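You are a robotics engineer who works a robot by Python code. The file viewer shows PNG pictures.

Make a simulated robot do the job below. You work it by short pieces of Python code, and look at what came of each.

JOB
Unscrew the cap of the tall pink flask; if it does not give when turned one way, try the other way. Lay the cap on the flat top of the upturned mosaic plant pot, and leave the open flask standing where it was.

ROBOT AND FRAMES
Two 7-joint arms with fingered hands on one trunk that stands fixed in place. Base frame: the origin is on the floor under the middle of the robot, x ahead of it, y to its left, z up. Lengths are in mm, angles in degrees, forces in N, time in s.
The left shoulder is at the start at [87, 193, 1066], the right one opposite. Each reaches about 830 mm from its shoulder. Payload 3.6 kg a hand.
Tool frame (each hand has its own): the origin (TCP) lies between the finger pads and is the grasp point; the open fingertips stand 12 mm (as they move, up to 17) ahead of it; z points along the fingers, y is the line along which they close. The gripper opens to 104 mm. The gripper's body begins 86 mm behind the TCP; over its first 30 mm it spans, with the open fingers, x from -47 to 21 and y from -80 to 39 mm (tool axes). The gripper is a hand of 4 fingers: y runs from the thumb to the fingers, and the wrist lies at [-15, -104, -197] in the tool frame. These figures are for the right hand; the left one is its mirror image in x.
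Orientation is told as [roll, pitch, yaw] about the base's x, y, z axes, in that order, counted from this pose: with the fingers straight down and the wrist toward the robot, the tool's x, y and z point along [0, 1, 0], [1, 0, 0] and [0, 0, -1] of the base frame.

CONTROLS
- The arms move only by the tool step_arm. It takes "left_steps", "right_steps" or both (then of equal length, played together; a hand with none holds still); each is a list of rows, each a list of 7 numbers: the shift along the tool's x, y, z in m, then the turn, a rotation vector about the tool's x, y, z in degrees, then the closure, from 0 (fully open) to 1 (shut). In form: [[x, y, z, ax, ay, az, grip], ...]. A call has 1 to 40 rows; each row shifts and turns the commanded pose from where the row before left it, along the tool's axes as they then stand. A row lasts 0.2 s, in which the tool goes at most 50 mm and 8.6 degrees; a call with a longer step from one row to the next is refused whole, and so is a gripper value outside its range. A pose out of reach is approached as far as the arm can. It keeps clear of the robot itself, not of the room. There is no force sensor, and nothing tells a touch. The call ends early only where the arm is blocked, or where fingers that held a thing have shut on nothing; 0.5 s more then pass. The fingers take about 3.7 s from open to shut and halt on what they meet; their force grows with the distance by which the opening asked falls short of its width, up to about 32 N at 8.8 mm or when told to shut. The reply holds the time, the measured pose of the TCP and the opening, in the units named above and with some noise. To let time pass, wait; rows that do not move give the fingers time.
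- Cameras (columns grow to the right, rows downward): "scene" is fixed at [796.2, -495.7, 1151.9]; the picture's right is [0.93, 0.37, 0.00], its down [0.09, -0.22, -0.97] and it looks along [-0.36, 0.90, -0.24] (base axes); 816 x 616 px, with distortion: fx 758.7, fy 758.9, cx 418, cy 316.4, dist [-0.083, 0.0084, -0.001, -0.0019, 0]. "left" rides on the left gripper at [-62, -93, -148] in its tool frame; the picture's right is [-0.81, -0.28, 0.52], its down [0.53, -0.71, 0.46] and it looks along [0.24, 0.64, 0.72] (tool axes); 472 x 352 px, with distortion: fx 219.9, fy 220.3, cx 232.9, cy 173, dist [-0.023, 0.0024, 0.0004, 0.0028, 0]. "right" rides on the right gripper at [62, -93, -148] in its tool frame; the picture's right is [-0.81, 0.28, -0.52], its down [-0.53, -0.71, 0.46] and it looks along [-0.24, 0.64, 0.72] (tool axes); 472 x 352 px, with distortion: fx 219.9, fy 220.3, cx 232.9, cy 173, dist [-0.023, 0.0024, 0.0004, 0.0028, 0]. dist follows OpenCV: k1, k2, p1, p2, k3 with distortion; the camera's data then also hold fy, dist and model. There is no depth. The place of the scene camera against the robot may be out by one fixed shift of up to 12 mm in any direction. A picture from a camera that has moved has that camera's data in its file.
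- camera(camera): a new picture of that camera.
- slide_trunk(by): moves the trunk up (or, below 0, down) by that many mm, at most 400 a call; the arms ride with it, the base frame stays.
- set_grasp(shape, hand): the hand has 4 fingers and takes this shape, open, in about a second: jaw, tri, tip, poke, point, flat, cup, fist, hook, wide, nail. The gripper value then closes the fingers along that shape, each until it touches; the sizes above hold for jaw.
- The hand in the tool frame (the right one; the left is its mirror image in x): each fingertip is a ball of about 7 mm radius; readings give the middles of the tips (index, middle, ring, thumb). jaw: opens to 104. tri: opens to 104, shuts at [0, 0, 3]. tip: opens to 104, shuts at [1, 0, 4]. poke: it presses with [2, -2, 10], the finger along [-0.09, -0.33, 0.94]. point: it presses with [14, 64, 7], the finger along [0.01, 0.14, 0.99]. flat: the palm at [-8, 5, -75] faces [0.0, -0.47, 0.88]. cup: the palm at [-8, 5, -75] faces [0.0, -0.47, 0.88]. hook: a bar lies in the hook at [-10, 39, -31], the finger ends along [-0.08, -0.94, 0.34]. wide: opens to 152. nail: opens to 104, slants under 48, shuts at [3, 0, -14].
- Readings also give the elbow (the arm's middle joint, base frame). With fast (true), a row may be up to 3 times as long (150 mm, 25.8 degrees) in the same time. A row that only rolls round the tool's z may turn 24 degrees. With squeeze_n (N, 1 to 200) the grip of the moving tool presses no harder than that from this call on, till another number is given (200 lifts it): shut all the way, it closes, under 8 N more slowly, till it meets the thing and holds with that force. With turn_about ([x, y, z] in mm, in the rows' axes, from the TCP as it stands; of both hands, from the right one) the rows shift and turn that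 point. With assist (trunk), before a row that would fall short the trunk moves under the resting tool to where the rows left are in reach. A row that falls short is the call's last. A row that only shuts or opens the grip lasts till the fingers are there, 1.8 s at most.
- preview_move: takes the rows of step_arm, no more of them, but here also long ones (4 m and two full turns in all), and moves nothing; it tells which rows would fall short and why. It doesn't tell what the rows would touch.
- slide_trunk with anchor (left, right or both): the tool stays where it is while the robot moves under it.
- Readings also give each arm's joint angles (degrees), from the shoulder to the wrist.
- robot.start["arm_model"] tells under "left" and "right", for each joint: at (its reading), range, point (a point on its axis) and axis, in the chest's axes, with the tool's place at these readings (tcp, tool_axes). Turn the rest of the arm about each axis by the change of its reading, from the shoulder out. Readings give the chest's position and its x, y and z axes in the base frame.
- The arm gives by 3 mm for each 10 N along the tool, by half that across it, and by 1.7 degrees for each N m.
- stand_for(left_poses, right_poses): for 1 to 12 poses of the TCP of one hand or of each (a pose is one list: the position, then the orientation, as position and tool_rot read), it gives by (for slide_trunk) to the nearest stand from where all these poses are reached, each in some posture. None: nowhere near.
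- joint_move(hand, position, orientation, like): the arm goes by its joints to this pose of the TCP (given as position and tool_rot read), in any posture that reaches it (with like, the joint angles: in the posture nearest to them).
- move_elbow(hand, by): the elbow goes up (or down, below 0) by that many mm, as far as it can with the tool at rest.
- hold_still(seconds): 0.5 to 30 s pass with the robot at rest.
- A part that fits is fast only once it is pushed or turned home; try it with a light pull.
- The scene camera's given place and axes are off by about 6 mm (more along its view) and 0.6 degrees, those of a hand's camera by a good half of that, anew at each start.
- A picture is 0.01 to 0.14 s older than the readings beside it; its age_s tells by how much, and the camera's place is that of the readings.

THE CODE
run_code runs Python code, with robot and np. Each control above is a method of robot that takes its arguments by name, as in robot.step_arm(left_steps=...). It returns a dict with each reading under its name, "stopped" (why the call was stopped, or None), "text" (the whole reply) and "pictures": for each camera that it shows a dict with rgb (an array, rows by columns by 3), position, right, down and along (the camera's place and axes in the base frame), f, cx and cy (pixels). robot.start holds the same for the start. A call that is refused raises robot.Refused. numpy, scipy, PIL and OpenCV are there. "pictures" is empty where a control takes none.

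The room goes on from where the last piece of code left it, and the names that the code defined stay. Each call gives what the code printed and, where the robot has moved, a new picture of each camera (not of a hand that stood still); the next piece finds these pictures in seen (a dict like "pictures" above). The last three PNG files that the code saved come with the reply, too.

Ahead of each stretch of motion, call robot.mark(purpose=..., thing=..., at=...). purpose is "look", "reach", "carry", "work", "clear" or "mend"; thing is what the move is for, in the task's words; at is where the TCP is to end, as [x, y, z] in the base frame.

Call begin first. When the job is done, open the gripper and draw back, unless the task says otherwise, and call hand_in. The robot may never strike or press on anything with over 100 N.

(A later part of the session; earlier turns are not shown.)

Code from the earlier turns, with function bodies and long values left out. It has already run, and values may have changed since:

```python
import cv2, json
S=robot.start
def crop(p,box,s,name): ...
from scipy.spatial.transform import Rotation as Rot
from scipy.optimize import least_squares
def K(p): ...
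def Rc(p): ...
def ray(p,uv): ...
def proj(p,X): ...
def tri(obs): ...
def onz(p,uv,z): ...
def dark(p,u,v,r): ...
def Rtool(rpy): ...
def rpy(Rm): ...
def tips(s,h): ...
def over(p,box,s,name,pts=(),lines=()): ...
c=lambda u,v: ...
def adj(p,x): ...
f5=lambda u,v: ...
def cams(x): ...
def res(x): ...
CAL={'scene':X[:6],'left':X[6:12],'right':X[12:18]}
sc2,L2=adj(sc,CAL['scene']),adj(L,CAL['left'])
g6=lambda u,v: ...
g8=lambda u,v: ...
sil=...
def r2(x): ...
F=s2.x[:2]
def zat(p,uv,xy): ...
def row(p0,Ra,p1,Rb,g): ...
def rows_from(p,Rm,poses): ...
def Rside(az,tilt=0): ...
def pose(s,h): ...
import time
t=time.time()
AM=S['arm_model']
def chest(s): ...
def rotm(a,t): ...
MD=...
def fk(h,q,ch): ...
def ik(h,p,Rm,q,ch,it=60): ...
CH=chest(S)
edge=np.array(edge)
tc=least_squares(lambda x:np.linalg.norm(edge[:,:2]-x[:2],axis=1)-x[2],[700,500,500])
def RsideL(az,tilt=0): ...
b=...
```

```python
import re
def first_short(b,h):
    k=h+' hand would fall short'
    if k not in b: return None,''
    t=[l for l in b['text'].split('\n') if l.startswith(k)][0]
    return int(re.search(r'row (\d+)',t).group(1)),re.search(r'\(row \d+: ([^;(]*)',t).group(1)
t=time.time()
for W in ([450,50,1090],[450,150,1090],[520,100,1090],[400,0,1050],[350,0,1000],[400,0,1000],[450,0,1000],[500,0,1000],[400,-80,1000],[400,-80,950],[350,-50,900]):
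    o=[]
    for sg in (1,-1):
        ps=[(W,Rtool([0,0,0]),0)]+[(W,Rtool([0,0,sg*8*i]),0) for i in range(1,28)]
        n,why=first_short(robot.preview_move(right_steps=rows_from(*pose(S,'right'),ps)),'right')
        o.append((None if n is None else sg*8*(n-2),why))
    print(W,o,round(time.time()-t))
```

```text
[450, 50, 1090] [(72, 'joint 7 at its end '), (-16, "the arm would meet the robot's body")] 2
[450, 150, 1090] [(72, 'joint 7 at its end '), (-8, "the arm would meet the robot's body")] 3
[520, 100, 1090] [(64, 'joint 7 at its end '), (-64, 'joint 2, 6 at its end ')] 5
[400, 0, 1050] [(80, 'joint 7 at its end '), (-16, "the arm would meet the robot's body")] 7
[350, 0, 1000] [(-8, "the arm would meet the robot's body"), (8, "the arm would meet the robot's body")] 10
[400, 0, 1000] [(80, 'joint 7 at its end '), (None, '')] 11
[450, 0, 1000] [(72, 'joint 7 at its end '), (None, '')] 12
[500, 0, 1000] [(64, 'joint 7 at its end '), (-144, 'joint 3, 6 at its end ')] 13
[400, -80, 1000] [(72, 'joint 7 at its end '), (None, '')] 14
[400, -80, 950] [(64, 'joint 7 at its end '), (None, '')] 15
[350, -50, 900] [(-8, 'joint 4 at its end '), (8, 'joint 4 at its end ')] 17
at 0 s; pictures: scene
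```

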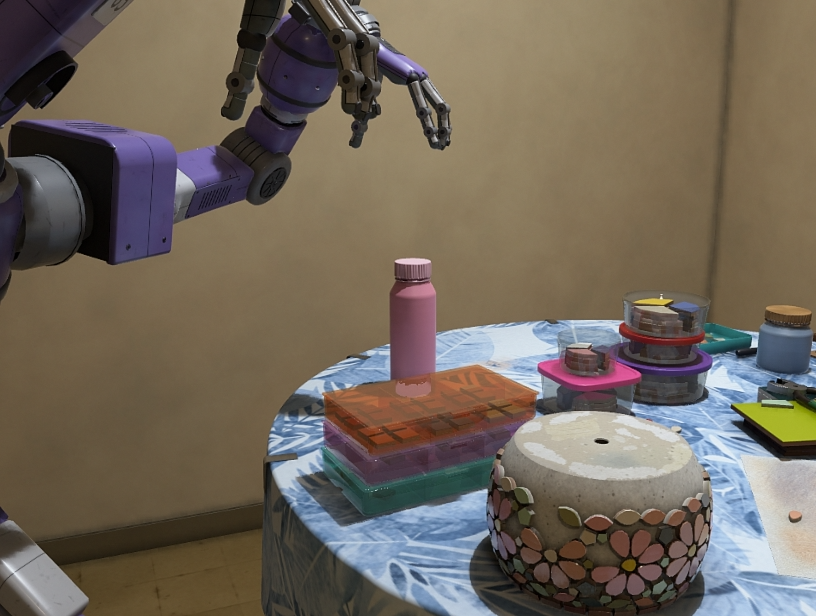

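```python
from scipy.special import comb
def bez(P,t):
    P=np.array(P,float); n=len(P)-1; return sum(comb(n,i)*t**i*(1-t)**(n-i)*P[i] for i in range(n+1))
def path(P,Ra,Rb,g0,g1=None,n=None,vmax=35,wmax=7.5,rend=1.0,rstart=0.0):
    g1=g0 if g1 is None else g1; rv=Rot.from_matrix(Rb@Ra.T).as_rotvec()
    ts=np.linspace(0,1,400); X=np.array([bez(P,t) for t in ts]); fr=np.clip((ts-rstart)/(rend-rstart),0,1)
    cst=np.r_[0,np.cumsum(np.maximum(np.linalg.norm(np.diff(X,axis=0),axis=1)/vmax,np.diff(fr)*np.degrees(np.linalg.norm(rv))/wmax)+1e-9)]
    if n is None: n=int(np.ceil(cst[-1]))+2
    v=np.minimum(1,np.minimum(np.arange(1,n+1),np.arange(n,0,-1))/3); u=np.cumsum(v)/v.sum()
    out=[]
    for k in u:
        t=np.interp(k*cst[-1],cst,ts); out.append((bez(P,t),Rot.from_rotvec(rv*np.interp(t,ts,fr)).as_matrix()@Ra,g0+(g1-g0)*k))
    return out
AZ=-40; RG=RsideL(AZ); PG=np.array([*F,865])+RG[:,2]*10; PRE=PG-RG[:,2]*75
pl,Rl=pose(S,'left')
p1=path([pl,[290,560,1120],PRE-RG[:,2]*55+[0,0,20],PRE],Rl,RG,0,rend=0.8)
box=np.array([[x,y,z] for x in (-24,10,47) for y in np.linspace(-68,74,7) for z in np.linspace(-129,14,6)])
for p,Rm,g in p1:
    Xb=p+box@Rm.T; d=np.hypot(np.clip(np.linalg.norm(Xb[:,:2]-F,axis=1)-35,0,None),np.clip(Xb[:,2]-962,0,None)); print(p,rpy(Rm),round(d.min()),round(Xb[:,2].min()))
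p2=path([PRE,PG],RG,RG,0,vmax=20)
print(robot.preview_move(left_steps=rows_from(pl,Rl,p1+p2))['text'])
for W in ([450,0,915],[430,20,915],[430,-20,915]):
  for az in (-40,-55,-70):
    Rw=RsideL(az); pw=np.array(W)+Rw[:,2]*10
    ps=p1[::3]+[(PG,RG,0.4)]+path([PG,PG+[0,0,200],[400,200,1030],pw+[0,0,130],pw],RG,Rw,0.4,vmax=50)
    q,ok=ik('left',pw,Rw,[32,14,77,98,91,-79,22],CH)
    print(W,az,first_short(robot.preview_move(left_steps=rows_from(pl,Rl,ps)),'left'),len(ps),q,fk('left',q,CH)[2][[3,5]].round().tolist())
```

```text
[ 366.4  453.8 1134.6] [-2.  -0.9  1. ] 157 1118
[ 357.5  466.2 1130.9] [-6.2 -2.7  3. ] 149 1109
[ 345.3  483.7 1122.1] [-12.5  -5.    6.3] 135 1092
[ 334.4  499.8 1109.8] [-18.9  -7.    9.8] 119 1073
[ 324.8  514.4 1094.7] [-25.5  -8.5  13.5] 102 1052
[ 316.5  527.5 1077.1] [-32.2  -9.7  17.4] 83 1029
[ 309.4  539.2 1057.6] [-39.  -10.3  21.4] 67 1006
[ 303.7  549.4 1036.8] [-45.8 -10.5  25.5] 52 982
[ 299.1  558.1 1015.1] [-52.6 -10.2  29.6] 46 958
[295.8 565.3 993.1] [-59.4  -9.4  33.6] 36 935
[293.8 571.  971.2] [-66.1  -8.2  37.4] 36 913
[293.  575.2 950.1] [-72.7  -6.5  41.1] 31 894
[293.5 577.8 930. ] [-79.1  -4.5  44.6] 35 876
[295.1 579.  911.7] [-85.4  -2.1  47.8] 37 861
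[299.2 578.1 891.2] [-90.   0.  50.] 36 844
[308.1 572.6 871.3] [-90.   0.  50.] 25 824
[315.4 566.8 865. ] [-90.   0.  50.] 16 818
every row is in reach
left fingertips at the last pose, as now bent (base frame): [[414.0, 561.0, 871.0], [415.0, 561.0, 854.0], [413.0, 564.0, 837.0], [338.0, 472.0, 865.0]]
[450, 0, 915] -40 (14, 'joint 4 at its end ') 23 [  3.8 -21.  -28.3 137.7 -30.  -23.1  85.4] [[-36.0, 68.0, 807.0], [238.0, 42.0, 897.0]]
[450, 0, 915] -55 (14, 'joint 4 at its end ') 23 [  8.8 -21.  -16.1 140.8  17.9 -36.   49.3] [[-12.0, 73.0, 795.0], [257.0, 94.0, 900.0]]
[450, 0, 915] -70 (15, 'joint 4 at its end ') 23 [ 17.6 -21.   -3.  139.   42.2 -55.3  37.2] [[32.0, 80.0, 780.0], [288.0, 140.0, 900.0]]
[430, 20, 915] -40 (13, 'joint 4 at its end ') 22 [ -2.  -21.  -26.2 142.  -17.6 -21.   73.7] [[-62.0, 69.0, 821.0], [218.0, 61.0, 896.0]]
[430, 20, 915] -55 (14, 'joint 4 at its end ') 22 [  4.1 -21.  -13.1 142.   25.7 -37.4  43.6] [[-34.0, 75.0, 803.0], [242.0, 107.0, 887.0]]
[430, 20, 915] -70 (14, 'joint 4 at its end ') 22 [ 14.4 -21.    0.9 142.   47.3 -58.1  35.1] [[15.0, 81.0, 783.0], [270.0, 159.0, 896.0]]
[430, -20, 915] -40 (13, 'joint 4 at its end ') 23 [ -3.9 -21.  -32.7 137.4 -31.6 -17.2  81.3] [[-70.0, 66.0, 827.0], [210.0, 26.0, 888.0]]
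[430, -20, 915] -55 (14, 'joint 4 at its end ') 23 [  3.5 -21.  -22.3 141.6  13.1 -31.9  49.9] [[-37.0, 71.0, 806.0], [237.0, 74.0, 900.0]]
[430, -20, 915] -70 (14, 'joint 4 at its end ') 23 [ 12.2 -21.   -9.1 141.1  38.9 -51.5  36.9] [[5.0, 77.0, 788.0], [268.0, 120.0, 900.0]]
at 0 s; pictures: scene
```

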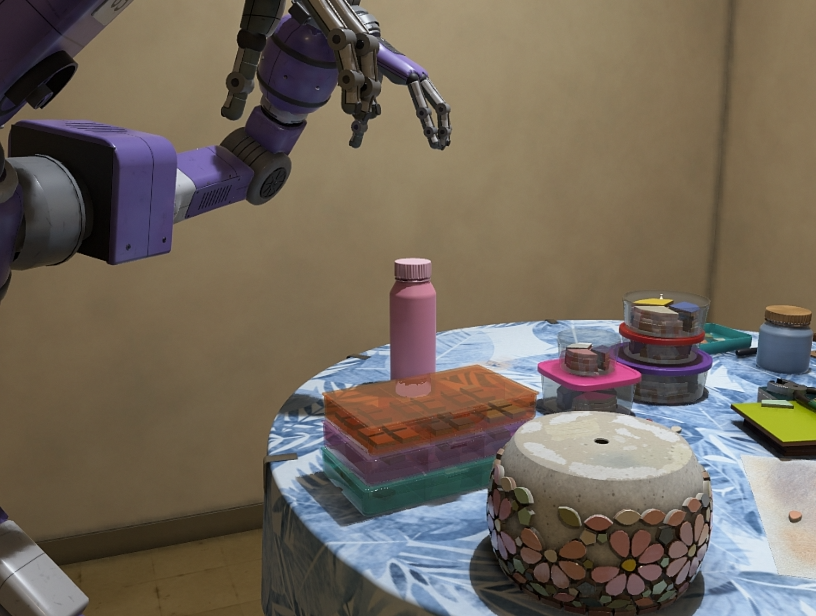

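```python
def follow(h,ps,q,ch):
    out=[]
    for p,Rm,g in ps: q,ok=ik(h,np.array(p,float),Rm,q,ch); out.append(q)
    return np.array(out)
for W in ([460,0,930],[450,-40,930],[450,-80,930],[480,-40,930]):
  for az in (-75,-90,-105):
    Rw=RsideL(az); pw=np.array(W)+Rw[:,2]*10
    ps=p1[::3]+[(PG,RG,0.4)]+path([PG,PG+[0,0,200],[540,400,1020],[540,200,1020],pw+[0,0,130],pw],RG,Rw,0.4,vmax=50,rstart=.1,rend=.8)
    q=follow('left',ps,S['left_joint angles'],CH)[-1]
    print(W,az,first_short(robot.preview_move(left_steps=rows_from(pl,Rl,ps)),'left'),len(ps),q,fk('left',q,CH)[2][[3,5]].round().tolist())
  for dz in (85,110):
    o=[];W2=np.array(W)+[0,0,dz]
    for sg in (1,-1):
        ps=[(W2,Rtool([0,0,0]),0)]+[(W2,Rtool([0,0,sg*8*i]),0) for i in range(1,39)]
        n,why=first_short(robot.preview_move(right_steps=rows_from(*pose(S,'right'),ps)),'right')
        o.append((None if n is None else sg*8*(n-2),why))
    print('   right',W2,o)
```

```text
[460, 0, 930] -75 (None, '') 24 [ 27.2   3.9 -11.1 137.6  38.7 -45.5  63.4] [[77.0, 208.0, 754.0], [311.0, 154.0, 915.0]]
[460, 0, 930] -90 (None, '') 24 [ 34.6   8.6  -6.  129.9  64.4 -53.3  51.1] [[118.0, 236.0, 758.0], [356.0, 187.0, 915.0]]
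[460, 0, 930] -105 (None, '') 24 [ 43.1  11.8  -5.  119.3  83.4 -62.8  41.4] [[162.0, 254.0, 768.0], [408.0, 208.0, 915.0]]
   right [ 460    0 1015] [(72, 'joint 7 at its end '), (-288, 'joint 1, 7 at its end ')]
   right [ 460    0 1040] [(72, 'joint 7 at its end '), (-288, 'joint 1, 7 at its end ')]
[450, -40, 930] -75 (None, '') 24 [ 27.4   3.2 -20.5 137.4  26.1 -42.6  70.7] [[77.0, 200.0, 754.0], [301.0, 114.0, 915.0]]
[450, -40, 930] -90 (None, '') 24 [ 34.3   6.4 -13.6 131.   55.2 -50.1  55.3] [[115.0, 221.0, 756.0], [346.0, 147.0, 915.0]]
[450, -40, 930] -105 (None, '') 24 [ 42.7   9.5 -11.2 121.2  76.7 -58.9  44.4] [[160.0, 239.0, 765.0], [398.0, 168.0, 915.0]]
   right [ 450  -40 1015] [(64, 'joint 7 at its end '), (-288, 'joint 1, 7 at its end ')]
   right [ 450  -40 1040] [(72, 'joint 7 at its end '), (-288, 'joint 1, 7 at its end ')]
[450, -80, 930] -75 (None, '') 25 [ 29.3   0.2 -27.9 134.4  15.6 -41.2  75.9] [[85.0, 180.0, 754.0], [301.0, 74.0, 915.0]]
[450, -80, 930] -90 (None, '') 25 [ 36.2   4.2 -21.  129.1  46.4 -47.   59.7] [[125.0, 205.0, 756.0], [346.0, 107.0, 915.0]]
[450, -80, 930] -105 (None, '') 25 [ 44.4   7.2 -17.8 120.   70.5 -54.8  47.1] [[169.0, 223.0, 765.0], [398.0, 128.0, 915.0]]
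   right [ 450  -80 1015] [(64, 'joint 7 at its end '), (-296, 'joint 1, 7 at its end ')]
   right [ 450  -80 1040] [(64, 'joint 7 at its end '), (-296, 'joint 1, 7 at its end ')]
[480, -40, 930] -75 (None, '') 24 [ 32.2   1.3 -18.3 132.2  29.4 -43.4  68.3] [[103.0, 191.0, 754.0], [331.0, 114.0, 915.0]]
[480, -40, 930] -90 (None, '') 24 [ 39.4   6.2 -13.2 125.2  57.2 -49.7  54.3] [[143.0, 220.0, 759.0], [376.0, 147.0, 915.0]]
[480, -40, 930] -105 (None, '') 24 [ 47.5   8.9 -11.3 114.8  78.4 -59.   42.4] [[185.0, 235.0, 772.0], [428.0, 168.0, 915.0]]
   right [ 480  -40 1015] [(64, 'joint 7 at its end '), (-296, 'joint 1, 7 at its end ')]
   right [ 480  -40 1040] [(64, 'joint 7 at its end '), (-144, 'joint 1, 6 at its end ')]
at 0 s; pictures: scene
```

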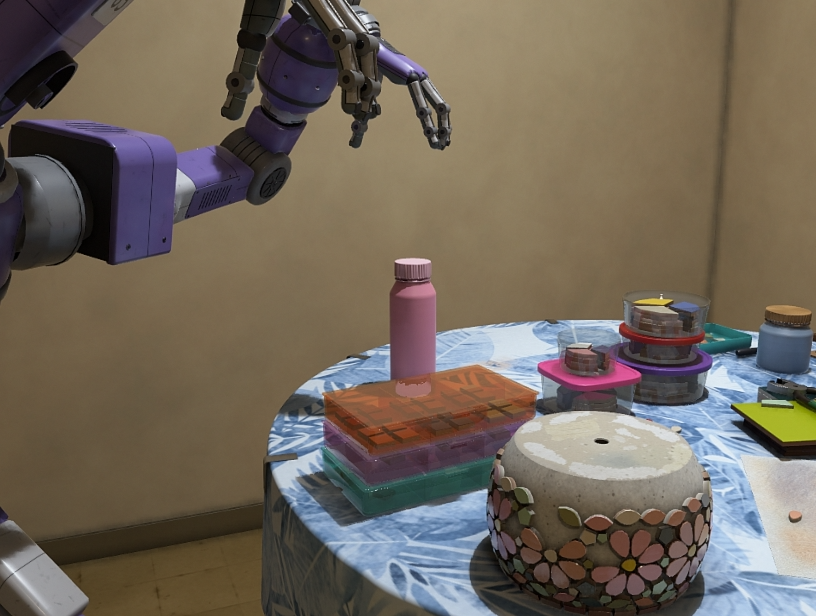

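```python
CMD={'left':pose(S,'left'),'right':pose(S,'right')}
LAST=S
def go(left=None,right=None,quiet=False,**kw):
    global LAST
    a={}
    if left and right:
        n=max(len(left),len(right)); left=left+[left[-1]]*(n-len(left)); right=right+[right[-1]]*(n-len(right))
    for h,ps in (('left',left),('right',right)):
        if ps: a[h+'_steps']=rows_from(*CMD[h],ps)
    r=robot.step_arm(**a,**kw); LAST=r
    for h,ps in (('left',left),('right',right)):
        if ps: CMD[h]=(np.array(ps[-1][0],float),ps[-1][1]) if r['stopped'] is None else pose(r,h)
    if not quiet or r['stopped']: print(r['text'])
    return r
robot.mark(purpose='reach',thing='tall pink flask',at=[float(v) for v in PG])
r=go(left=p1); print(PRE,rpy(RG))
```

```text
time_s: 3.9
left_position: [317.2, 565.5, 865.1]
left_tool_rot: [-90.0, 0.2, 50.0]
left_gripper_width: 103.8
left_shape: jaw
left_fingertips: [[-5.6, 58.0, 2.4], [10.9, 59.2, 3.7], [27.8, 59.6, 0.3], [0.3, -58.1, 1.5]]
left_joint angles: [27.9, 21.3, 83.4, 87.9, 97.4, -84.1, 18.4]
left_elbow: [60.2, 334.9, 786.9]
right_position: [478.4, 17.6, 1167.0]
right_tool_rot: [0.0, -0.2, 0.0]
right_gripper_width: 103.9
right_shape: jaw
right_fingertips: [[7.0, 58.0, 3.6], [-10.8, 58.5, 3.6], [-27.9, 59.3, 0.1], [0.1, -58.5, 2.9]]
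right_joint angles: [154.7, 16.0, -69.0, 92.6, -96.0, 109.2, -105.6]
right_elbow: [347.9, -249.1, 1229.4]
left joints allow a turn about the tool's z of: [80.0, -140.0]
trunk travel left (down, up): [-295.0, 241.0]
chest position: [71.3, 0.2, 1078.3]
chest axes: [[0.8245, 0.0, -0.5659], [0.0, 1.0, 0.0], [0.5659, 0.0, 0.8245]]
[315.4 566.8 865. ] [-90.   0.  50.]
at 4 s; pictures: scene, left
```

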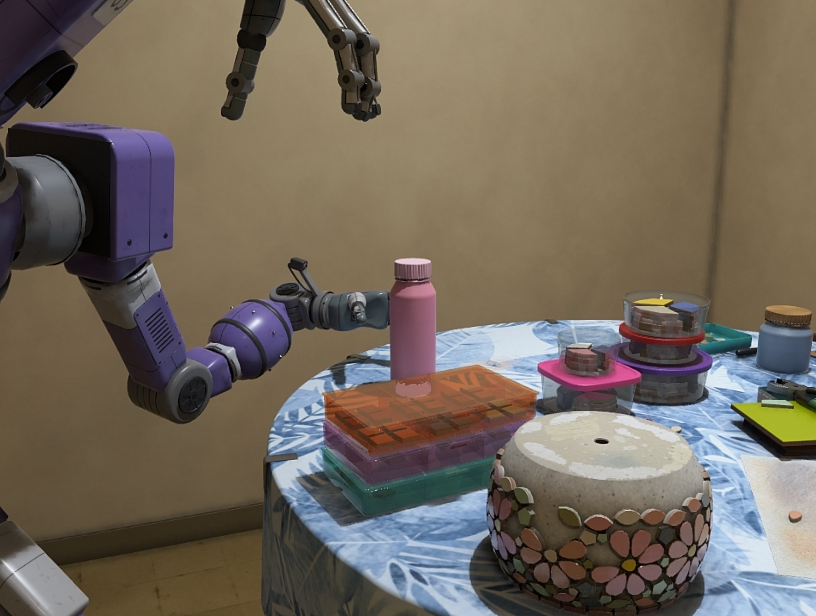

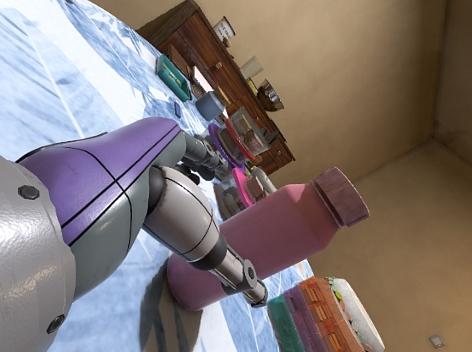

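```python
def circ(c,r,ax=(0,0,1),n=49):
    ax=np.array(ax,float); ax/=np.linalg.norm(ax); u=np.cross(ax,[0,1,0]);u/=np.linalg.norm(u);v=np.cross(ax,u); t=np.linspace(0,2*np.pi,n)[:,None]
    return np.array(c)+r*(np.cos(t)*u+np.sin(t)*v)
P1=dict(seen); S1=LAST
L1=adj(P1['left'],CAL['left']); s1=adj(P1['scene'],CAL['scene'])
mod=[circ([*F,962],27.2),circ([*F,938.7],27.2),circ([*F,913],34.5),circ([*F,761],34.5)]
over(L1,(150,150,390,330),5,'a.png',tips(S1,'left'),mod)
over(s1,(320,240,480,420),6,'b.png',tips(S1,'left'),mod)
```

```text
at 4 s; pictures: a.png, b.png
```

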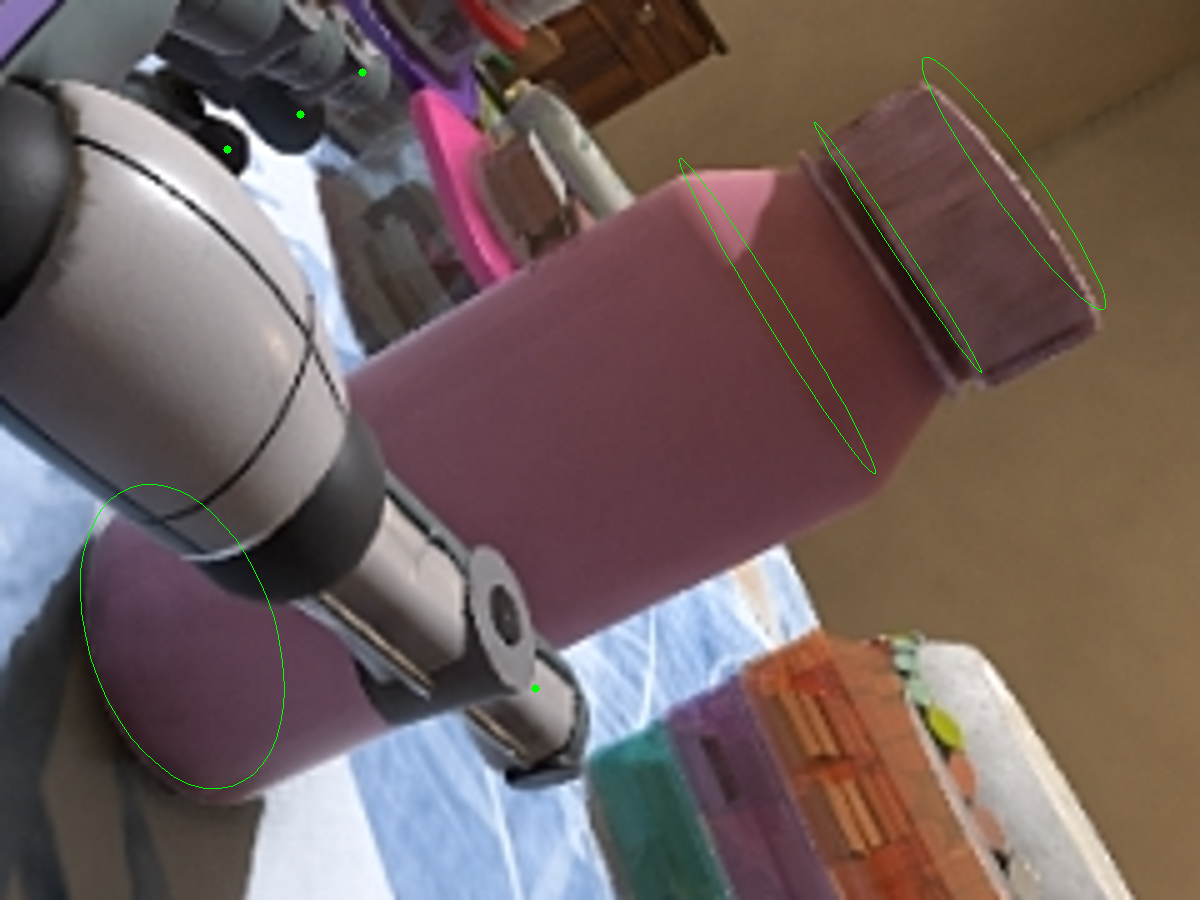

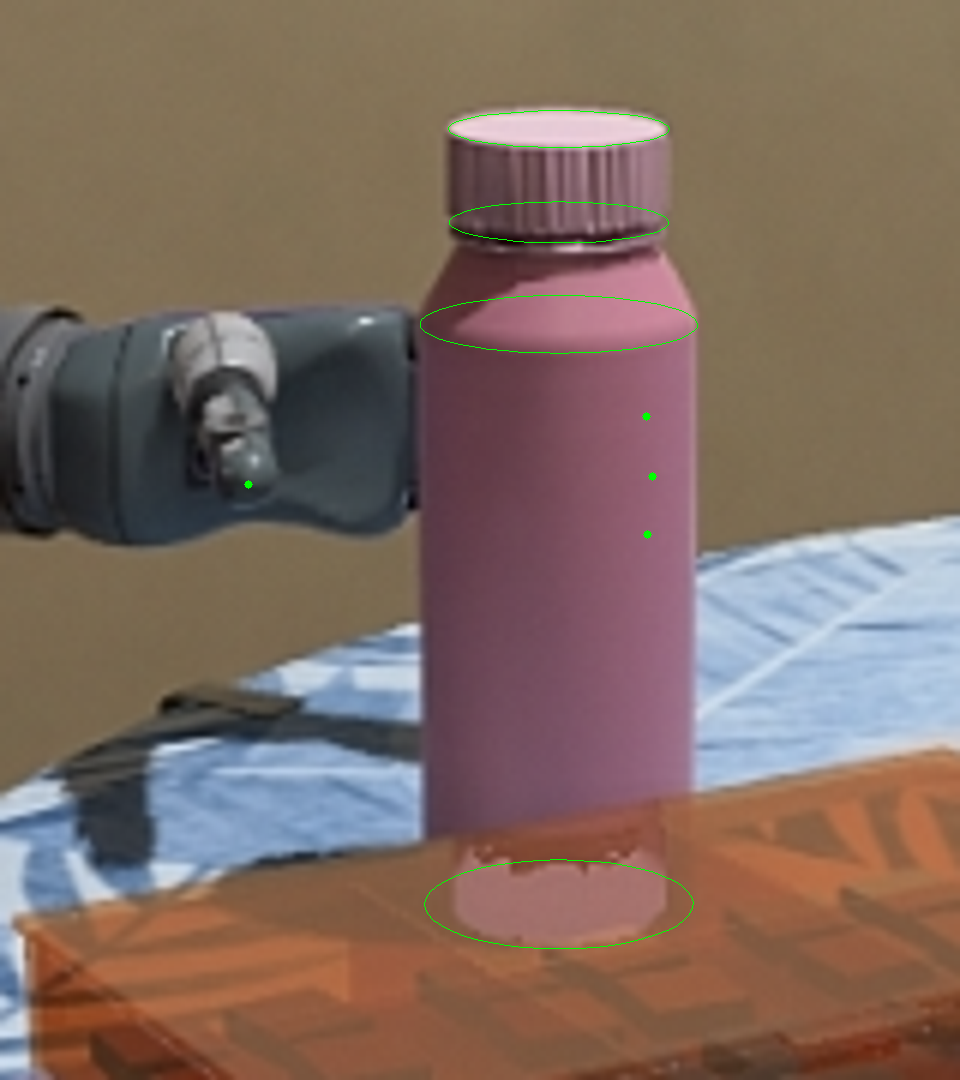

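```python
g5=lambda u,v:(150+u/5-.5,150+v/5-.5)
sil=sil[:4]+[(L1,g5(400,340)),(L1,g5(640,200)),(L1,g5(600,632)),(L1,g5(780,543)),(L1,g5(320,760))]+sil[4:]
s2=least_squares(lambda x:np.array(r2(x))*([1]*9+[.4]*4),[360,520,33]); print(s2.x,r2(s2.x)); F=s2.x[:2]
for n,uv in dict(t1=(922,83),t2=(1100,322),b1=(822,140),b2=(985,387),sh1=(682,175),sh2=(872,495)).items(): print(n,zat(L1,g5(*uv),F))
for i in range(4):
    a=robot.camera(camera='left'); print(a['text'][:200],a['pictures']['left']['position'])
```

```text
[365.9 521.9  34.7] [np.float64(-0.663294935244032), np.float64(0.3782573228517734), np.float64(-0.7771260430587219), np.float64(0.19842201262537884), np.float64(0.10004855297633952), np.float64(-0.2770862577912183), np.float64(0.984239648231295), np.float64(0.6852526465854041), np.float64(-0.05310497269944392), np.float64(-2.7654876284197343), np.float64(-3.5110427185730515), np.float64(1.057358022951135), np.float64(1.621622483562632)]
t1 [370.6 547.7 959.4]
t2 [355.5 497.8 960.5]
b1 [370.6 547.9 938.1]
b2 [355.  496.9 937.9]
sh1 [370.9 556.  911.5]
sh2 [350.8 490.3 910.5]
taken [143.6 590.4 927.6]
taken [143.6 590.4 927.6]
taken [143.6 590.4 927.6]
taken [143.6 590.4 927.6]
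at 4 s; pictures: none, as the robot has not moved
```

```python
CMD['left']=(np.array(S1['left_position']),RG)
PG=np.array([*F,865])+RG[:,2]*12
robot.mark(purpose='reach',thing='tall pink flask',at=[float(v) for v in PG])
r=go(left=path([CMD['left'][0],PG],RG,RG,0,0.12,vmax=22)+[(PG,RG,1.0)]); print(PG)
```

```text
time_s: 7.6
left_position: [374.5, 513.7, 865.8]
left_tool_rot: [-90.0, 0.1, 50.0]
left_gripper_width: 46.6
left_shape: jaw
left_fingertips: [[-6.6, 30.0, 2.7], [11.1, 30.0, 3.4], [27.5, 33.7, -0.8], [-0.5, -30.2, 2.2]]
left_joint angles: [32.5, 13.5, 76.0, 99.5, 90.7, -78.2, 22.7]
left_elbow: [84.2, 293.7, 768.9]
right_position: [478.6, 17.5, 1166.9]
right_tool_rot: [0.0, -0.2, 0.0]
right_gripper_width: 103.9
right_shape: jaw
right_fingertips: [[7.0, 58.0, 3.6], [-10.8, 58.5, 3.6], [-27.9, 59.3, 0.1], [0.1, -58.5, 2.9]]
right_joint angles: [154.8, 16.0, -69.0, 92.5, -96.0, 109.3, -105.7]
right_elbow: [347.9, -249.1, 1229.4]
left joints allow a turn about the tool's z of: [100.0, -150.0]
trunk travel left (down, up): [-295.0, 241.0]
chest position: [71.6, 0.1, 1077.7]
chest axes: [[0.824, 0.0, -0.5665], [0.0, 1.0, 0.0001], [0.5665, -0.0001, 0.824]]
[375.1 514.1 865. ]
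at 8 s; pictures: scene, left
```

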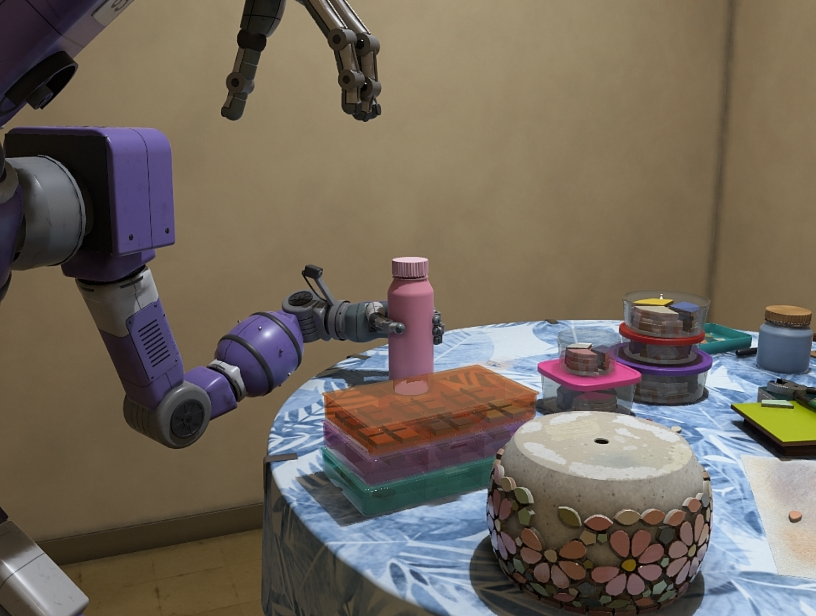

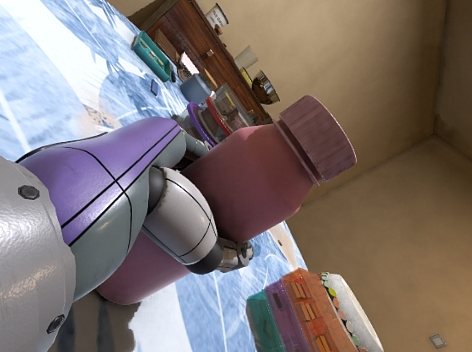

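```python
S2=LAST
def pic(n): return adj(robot.camera(camera=n)['pictures'][n],CAL[n])
L3=pic('left'); s3=pic('scene')
Fg=(np.array(S2['left_position'])-RG[:,2]*25)[:2]; print(Fg)
def fmod(c,ax=(0,0,1)):
    c=np.array(c,float);ax=np.array(ax,float); return [circ(c-ax*d,r_,ax) for d,r_ in ((0,26.5),(22.5,26.5),(49.5,34.5),(199.5,34.5))]
over(L3,(80,80,380,320),4,'a.png',tips(S2,'left'),fmod([*Fg,960.5]))
over(s3,(320,240,480,420),6,'b.png',tips(S2,'left'),fmod([*Fg,960.5]))
```

```text
[355.3 529.8]
at 8 s; pictures: a.png, b.png
```

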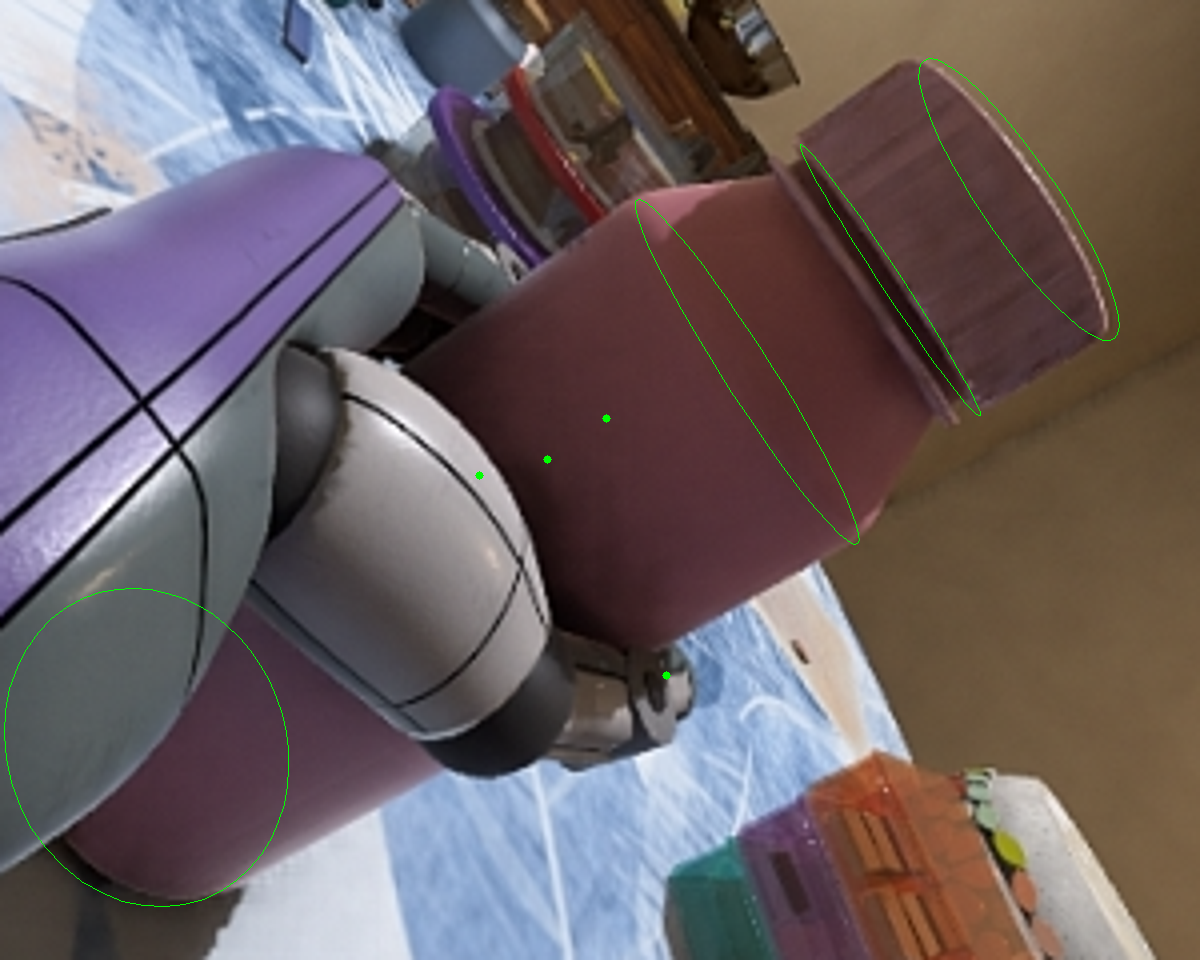

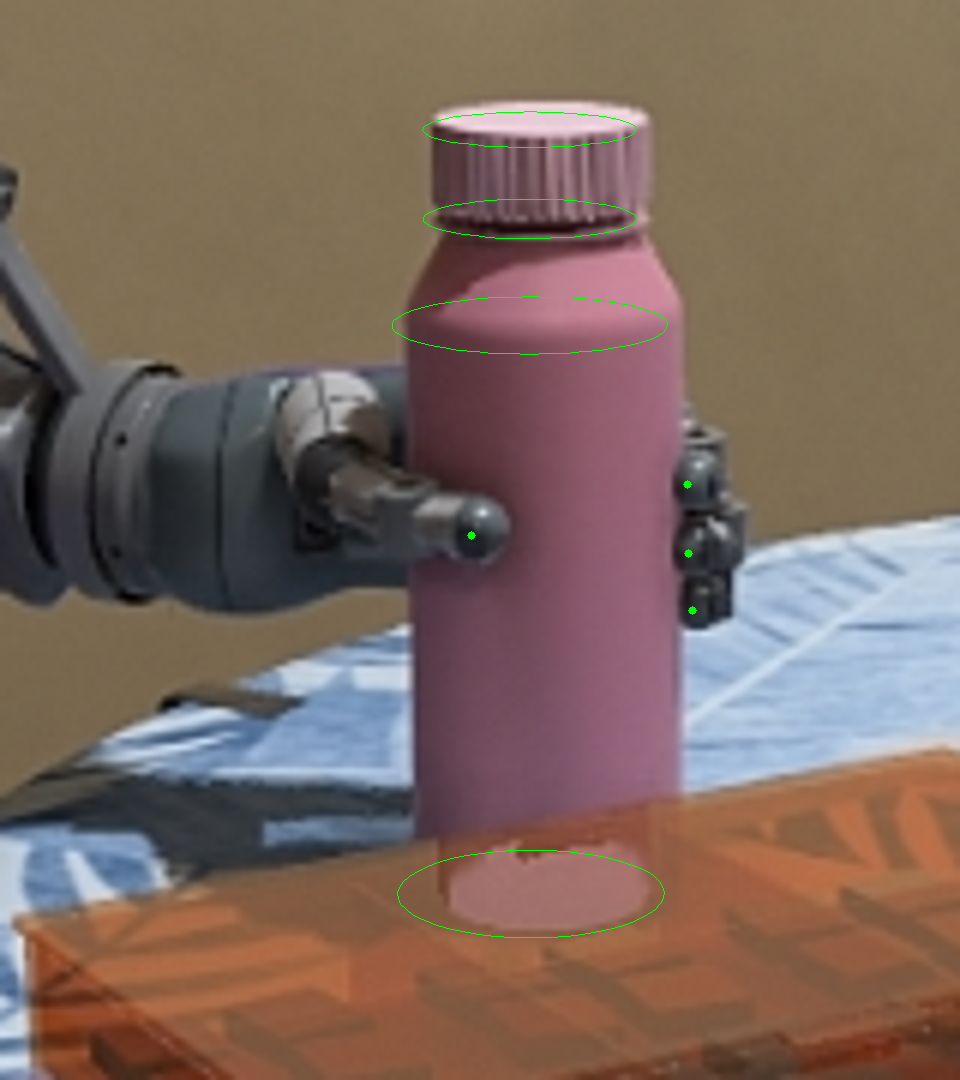

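```python
BOX=np.array([[379.7,217.2],[511.4,384.1],[608.7,309],[476.5,139.9]],np.float32)
def dbox(X): return np.hypot(max(0,-cv2.pointPolygonTest(BOX,(float(X[0]),float(X[1])),True)),max(0,X[2]-860))
def dtab(X): return np.hypot(max(0,np.linalg.norm(X[:2]-[750,558])-563),max(0,X[2]-761))
AW=-85; RW=RsideL(AW); WK=np.array([460,0,945.]); PW=WK+RW[:,2]*24
CARRY=[PG,PG+[0,0,170],[470,470,1020],[500,200,1010],PW+[10,40,75],PW]
pc=path(CARRY,RG,RW,1.0,vmax=32,rstart=.1,rend=.8)
Q=follow('left',pc,S2['left_joint angles'],CH)
for (p,Rm,g),q in zip(pc,Q):
    pts=fk('left',q,CH)[2]; fa=[pts[3]+(pts[5]-pts[3])*t for t in np.linspace(0,1,8)]
    bot=circ(p-Rm[:,2]*24-[0,0,104],35)
    print(p,q[3].round(),pts[3],'arm-table',round(min(map(dtab,fa))),'arm-box',round(min(map(dbox,fa))),'flask-box',round(min(map(dbox,bot))))
print(robot.preview_move(left_steps=rows_from(*CMD['left'],pc))['text'])
```

```text
[375.2 514.1 875.6] 101.0 [ 81.6 296.2 770.9] arm-table 93 arm-box 308 flask-box 177
[376.5 513.3 896.6] 104.0 [ 79.5 303.5 773.6] arm-table 103 arm-box 312 flask-box 176
[381.6 509.4 927.7] 108.0 [ 79.4 314.3 777.9] arm-table 115 arm-box 316 flask-box 169
[391.1 499.6 956.1] 109.0 [ 83.  332.2 786. ] arm-table 120 arm-box 318 flask-box 156
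[404.2 481.6 978.5] 110.0 [ 89.1 345.9 793.3] arm-table 118 arm-box 318 flask-box 135
[417.7 457.  993. ] 112.0 [ 95.4 352.  796.9] arm-table 116 arm-box 313 flask-box 111
[ 429.8  429.  1001.7] 115.0 [100.7 352.7 797.5] arm-table 113 arm-box 305 flask-box 88
[ 440.   399.5 1006.9] 117.0 [105.2 350.4 796.4] arm-table 109 arm-box 294 flask-box 68
[ 448.7  369.1 1009.9] 120.0 [109.1 346.2 794.3] arm-table 105 arm-box 279 flask-box 53
[ 455.8  338.3 1011.5] 123.0 [112.8 341.  791.7] arm-table 102 arm-box 263 flask-box 47
[ 461.7  307.1 1012. ] 126.0 [116.5 335.1 788.9] arm-table 99 arm-box 246 flask-box 48
[ 466.5  275.8 1011.9] 128.0 [120.4 328.6 786.1] arm-table 96 arm-box 228 flask-box 48
[ 470.2  244.3 1011.1] 130.0 [124.7 321.5 783.3] arm-table 94 arm-box 210 flask-box 47
[ 472.9  212.8 1009.7] 132.0 [129.4 313.8 780.6] arm-table 91 arm-box 192 flask-box 46
[ 474.8  181.2 1007.8] 134.0 [134.6 305.2 777.9] arm-table 89 arm-box 174 flask-box 44
[ 475.7  149.6 1005.1] 135.0 [140.1 295.7 775.3] arm-table 87 arm-box 156 flask-box 41
[ 475.7  118.1 1001.7] 135.0 [145.5 285.2 772.8] arm-table 86 arm-box 138 flask-box 38
[474.8  86.7 997.1] 135.0 [150.4 273.9 770.5] arm-table 85 arm-box 121 flask-box 33
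[473.   55.7 990.8] 135.0 [151.8 260.  767.3] arm-table 87 arm-box 106 flask-box 37
[470.1  25.4 981.8] 136.0 [145.9 241.5 762.6] arm-table 94 arm-box 98 flask-box 59
[466.3  -2.7 967.7] 136.0 [134.3 224.2 758.4] arm-table 105 arm-box 96 flask-box 84
[463.4 -18.1 953.7] 135.0 [122.8 217.3 756.2] arm-table 109 arm-box 96 flask-box 100
[462.1 -23.9 945. ] 134.0 [116.4 217.6 755.6] arm-table 110 arm-box 96 flask-box 106
every row is in reach
left fingertips at the last pose, as now bent (base frame): [[492.0, -24.0, 952.0], [492.0, -24.0, 935.0], [494.0, -20.0, 919.0], [432.0, -28.0, 947.0]]
at 8 s; pictures: scene
```

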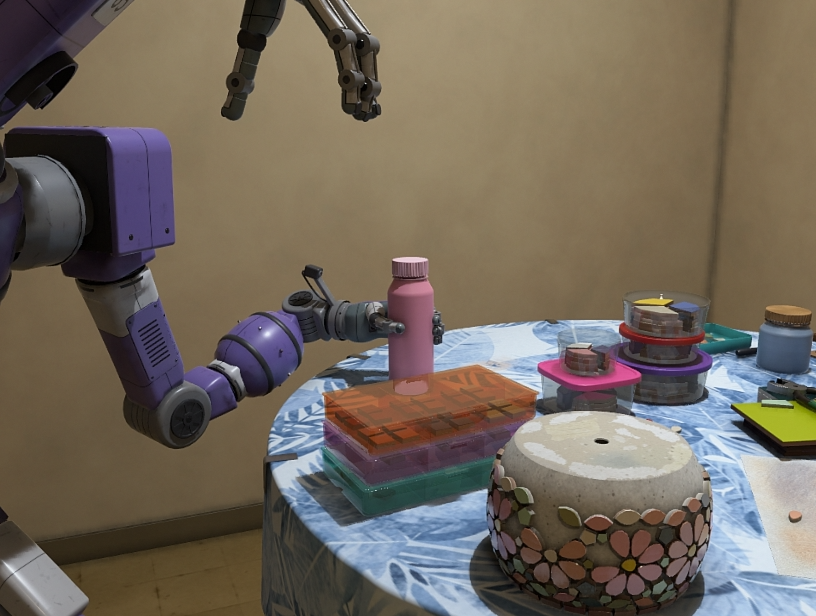

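```python
robot.mark(purpose='carry',thing='tall pink flask',at=[float(v) for v in PW])
r=go(left=pc[:6])
L4=pic('left'); s4=pic('scene'); p_,R_=pose(r,'left'); top=p_-R_[:,2]*24+[0,0,95]
over(L4,(80,80,380,320),4,'a.png',tips(r,'left'),fmod(top))
```

```text
time_s: 9.3
left_position: [418.0, 458.3, 994.2]
left_tool_rot: [-90.2, 0.1, 39.1]
left_gripper_width: 44.6
left_shape: jaw
left_fingertips: [[-5.3, 29.7, 2.9], [12.3, 28.4, 3.4], [28.1, 29.7, -0.1], [1.7, -27.5, 0.9]]
left_joint angles: [36.7, 24.7, 66.8, 112.0, 90.0, -79.5, 46.4]
left_elbow: [106.6, 350.0, 795.4]
right_position: [478.6, 17.9, 1166.9]
right_tool_rot: [0.0, -0.2, 0.0]
right_gripper_width: 103.9
right_shape: jaw
right_fingertips: [[7.0, 58.0, 3.6], [-10.8, 58.5, 3.6], [-27.9, 59.3, 0.1], [0.1, -58.5, 2.9]]
right_joint angles: [154.8, 16.0, -69.0, 92.5, -96.0, 109.3, -105.7]
right_elbow: [347.9, -249.1, 1229.4]
left joints allow a turn about the tool's z of: [130.0, -150.0]
trunk travel left (down, up): [-295.0, 241.0]
chest position: [71.7, 0.5, 1077.5]
chest axes: [[0.824, -0.0002, -0.5666], [0.0, 1.0, -0.0003], [0.5666, 0.0003, 0.824]]
at 9 s; pictures: scene, left, a.png
```

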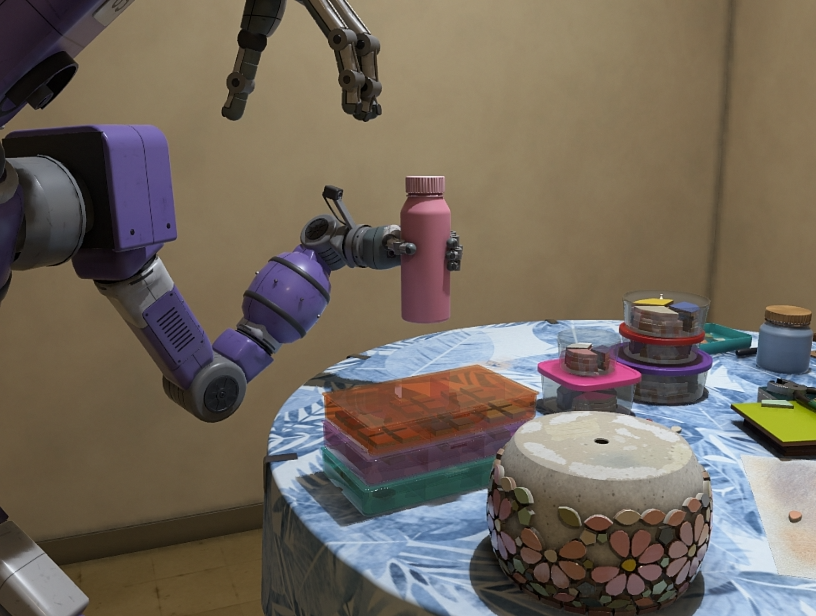

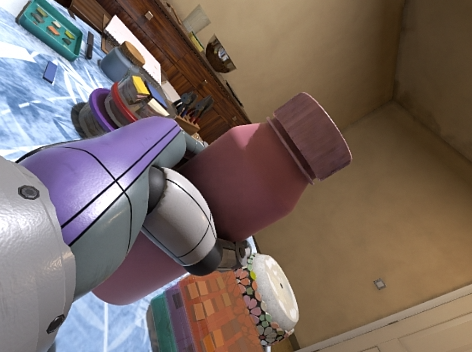

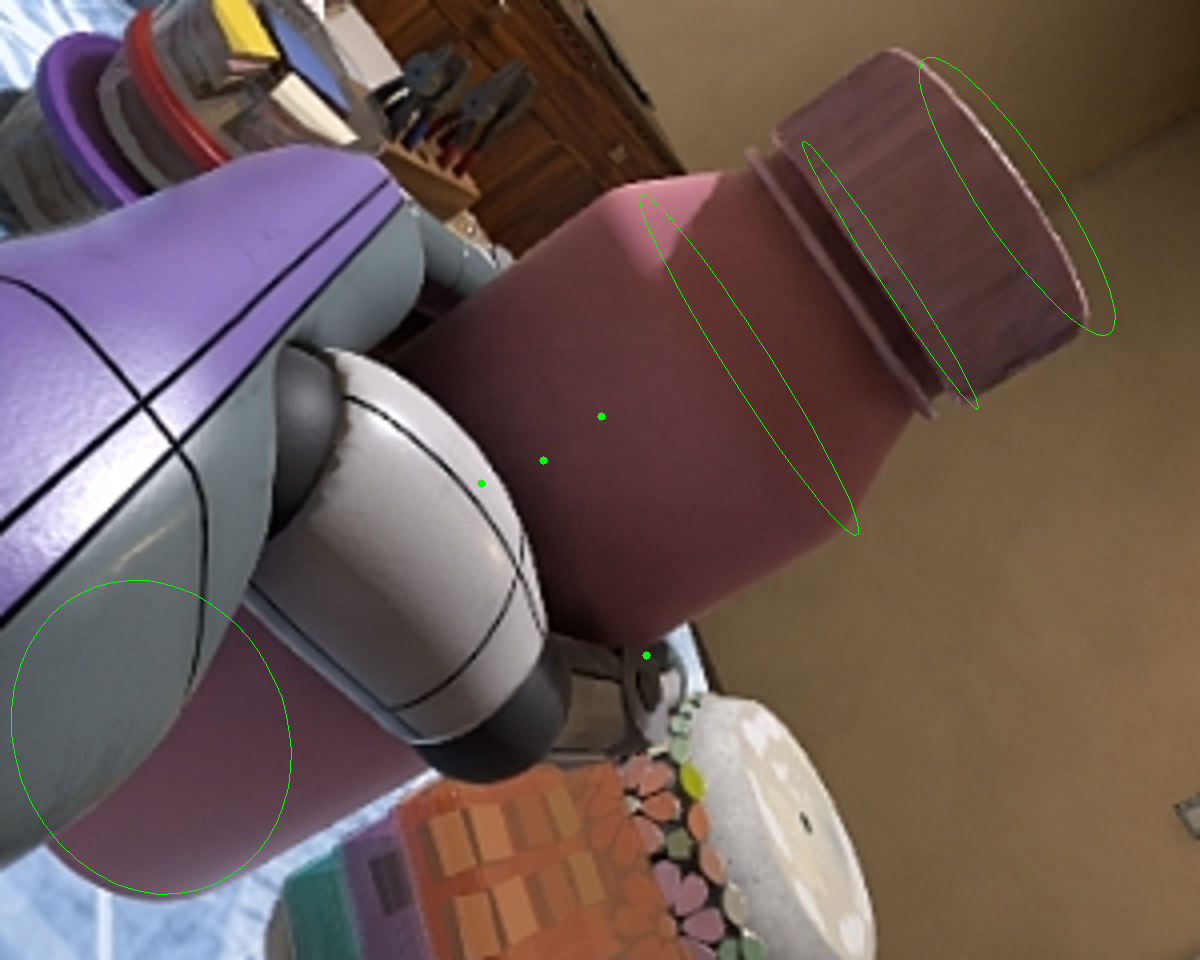

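```python
robot.mark(purpose='reach',thing='cap of the tall pink flask',at=[460.,0.,1028.])
r=robot.set_grasp(shape='tri',hand='right'); LAST=r; print(r['text'])
L5=pic('left')
def shift(a,b,box):
    A,B=[cv2.GaussianBlur(p['rgb'][box[1]:box[3],box[0]:box[2]].astype(np.float32).mean(2),(0,0),0.8) for p in (a,b)]
    w=np.eye(2,3,dtype=np.float32); cc,w=cv2.findTransformECC(A,B,w,cv2.MOTION_TRANSLATION); return round(cc,3),np.round(w[:,2],2).tolist()
print(shift(L4,L5,(255,85,360,195)))
```

```text
time_s: 10.2
left_position: [417.7, 458.3, 994.3]
left_tool_rot: [-90.3, 0.2, 39.2]
left_gripper_width: 44.6
left_shape: jaw
left_fingertips: [[-5.3, 29.7, 2.9], [12.3, 28.4, 3.4], [28.1, 29.7, -0.1], [1.7, -27.5, 0.9]]
left_joint angles: [36.6, 24.6, 66.8, 112.1, 90.0, -79.5, 46.4]
left_elbow: [106.6, 350.0, 795.4]
right_position: [478.7, 17.8, 1166.9]
right_tool_rot: [0.0, -0.2, 0.0]
right_gripper_width: 102.2
right_shape: tri
right_fingertips: [[8.2, 57.9, 2.4], [-8.8, 58.7, 4.1], [-25.3, -7.0, -51.3], [-0.4, -59.7, 1.9]]
right_joint angles: [154.8, 16.0, -69.0, 92.5, -96.0, 109.3, -105.7]
right_elbow: [347.9, -249.1, 1229.4]
trunk travel left (down, up): [-295.0, 241.0]
chest position: [71.7, 0.5, 1077.6]
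chest axes: [[0.824, -0.0002, -0.5666], [0.0, 1.0, -0.0003], [0.5666, 0.0002, 0.824]]
(0.999, [0.009999999776482582, 0.009999999776482582])
at 10 s; pictures: scene
```

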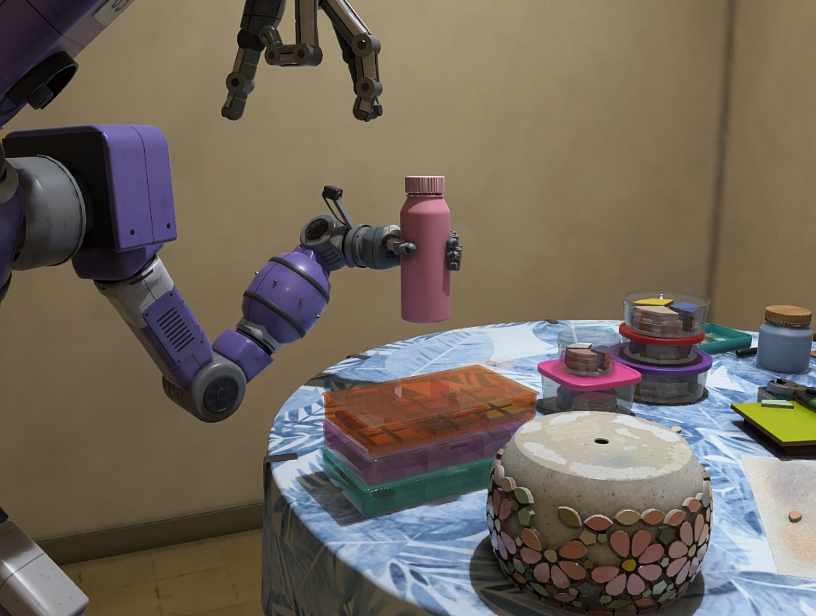

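```python
from scipy.ndimage import map_coordinates, gaussian_filter1d
def axis(x):
    a=np.array([np.tan(np.radians(x[3])),np.tan(np.radians(x[4])),1]); return a/np.linalg.norm(a)
def feats(p,x,parts):
    c,a=x[:3],axis(x); v=p['position']-c; v=v-a*(v@a); D=np.linalg.norm(v); v/=D; w=np.cross(a,v); out=[]
    for nm,arg in parts:
        if nm in('cap','body'):
            r_=x[5] if nm=='cap' else x[6]; sg,ds=arg; n=v*r_/D+sg*w*np.sqrt(1-(r_/D)**2)
            out+=[(c-a*d+r_*n,a) for d in ds]
        elif nm=='ring':
            d,r_,angs=arg
            out+=[(c-a*d+r_*(v*np.cos(t)+w*np.sin(t)),-v*np.sin(t)+w*np.cos(t)) for t in np.radians(angs)]
    return out
def edges(p,fs,rng):
    im=p['rgb'].astype(float); out=[]; s=np.arange(-rng-2,rng+2.01,.25)
    for Xp,tg in fs:
        u=proj(p,[Xp,Xp+tg]); t=u[1]-u[0]; t/=np.linalg.norm(t); n=np.array([t[1],-t[0]])
        pr=np.mean([[map_coordinates(im[...,k],(u[0]+t*j+s[:,None]*n).T[::-1],order=1) for k in range(3)] for j in(-1,0,1)],0)
        g=np.linalg.norm(gaussian_filter1d(pr,2.5,axis=1,order=1),axis=0); g[np.abs(s)>rng]=0
        out.append((u[0]+s[g.argmax()]*n,n))
    return out
def fit(views,x0,rngs=(6,3,2),pr=(.5,.3)):
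    x=np.array(x0,float); x0=x.copy()
    for rng in rngs:
        E=[edges(p,feats(p,x,pt),rng) for p,pt,sg in views]
        def rs(y):
            o=[[(y[5]-x0[5])/pr[0],(y[6]-x0[6])/pr[1]],(y[:5]-x0[:5])/[10,10,10,5,5]]
            for i,((p,pt,sg),e) in enumerate(zip(views,E)):
                off=y[7+3*i:10+3*i]; U=proj(p,[f[0]+off for f in feats(p,y,pt)]); o.append([(u-m)@n/.4 for u,(m,n) in zip(U,e)]); o.append(off/sg)
            return np.concatenate(o)
        so=least_squares(rs,np.r_[x,np.zeros(3*len(views))],loss='soft_l1'); x=so.x[:7]
    print('fit',np.round(x,2).tolist(),'offs',so.x[7:],'med',np.median(np.abs(so.fun)).round(2)); return x
cd=np.linspace(4,19,5)
PL=[('cap',(1,cd)),('cap',(-1,cd)),('body',(1,np.r_[np.linspace(55,85,6),np.linspace(160,185,5)])),('body',(-1,np.linspace(55,75,5))),('ring',(0,26,np.linspace(-60,60,9)))]
bd=np.r_[np.linspace(55,68,4),np.linspace(145,190,8)]
PS=[('cap',(1,cd)),('cap',(-1,cd)),('body',(1,bd)),('body',(-1,bd)),('ring',(0,26,np.linspace(130,230,5)))]
s5=pic('scene')
xf=fit([(L5,PL,1.),(s5,PS,3.)],[*(top+[0,1,-3]),0,0,26.8,34.5])
over(L5,(80,80,380,320),4,'a.png',[f[0] for f in feats(L5,xf,PL)],fmod(xf[:3],axis(xf)))
over(s5,(360,160,500,340),6,'b.png',[],fmod(xf[:3],axis(xf)))
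p_,R_=pose(LAST,'left'); TOPL=R_.T@(xf[:3]-p_); AXL=R_.T@axis(xf); print(TOPL,AXL.round(3).tolist())
```

```text
fit [397.4, 481.81, 1085.0, -1.51, 1.75, 26.81, 34.66] offs [-0.2 -0.1 -0.2  1.9  1.1  1.9] med 0.39
[-90.9  -1.2 -30.6] [-0.999, -0.005, -0.035]
at 10 s; pictures: a.png, b.png
```

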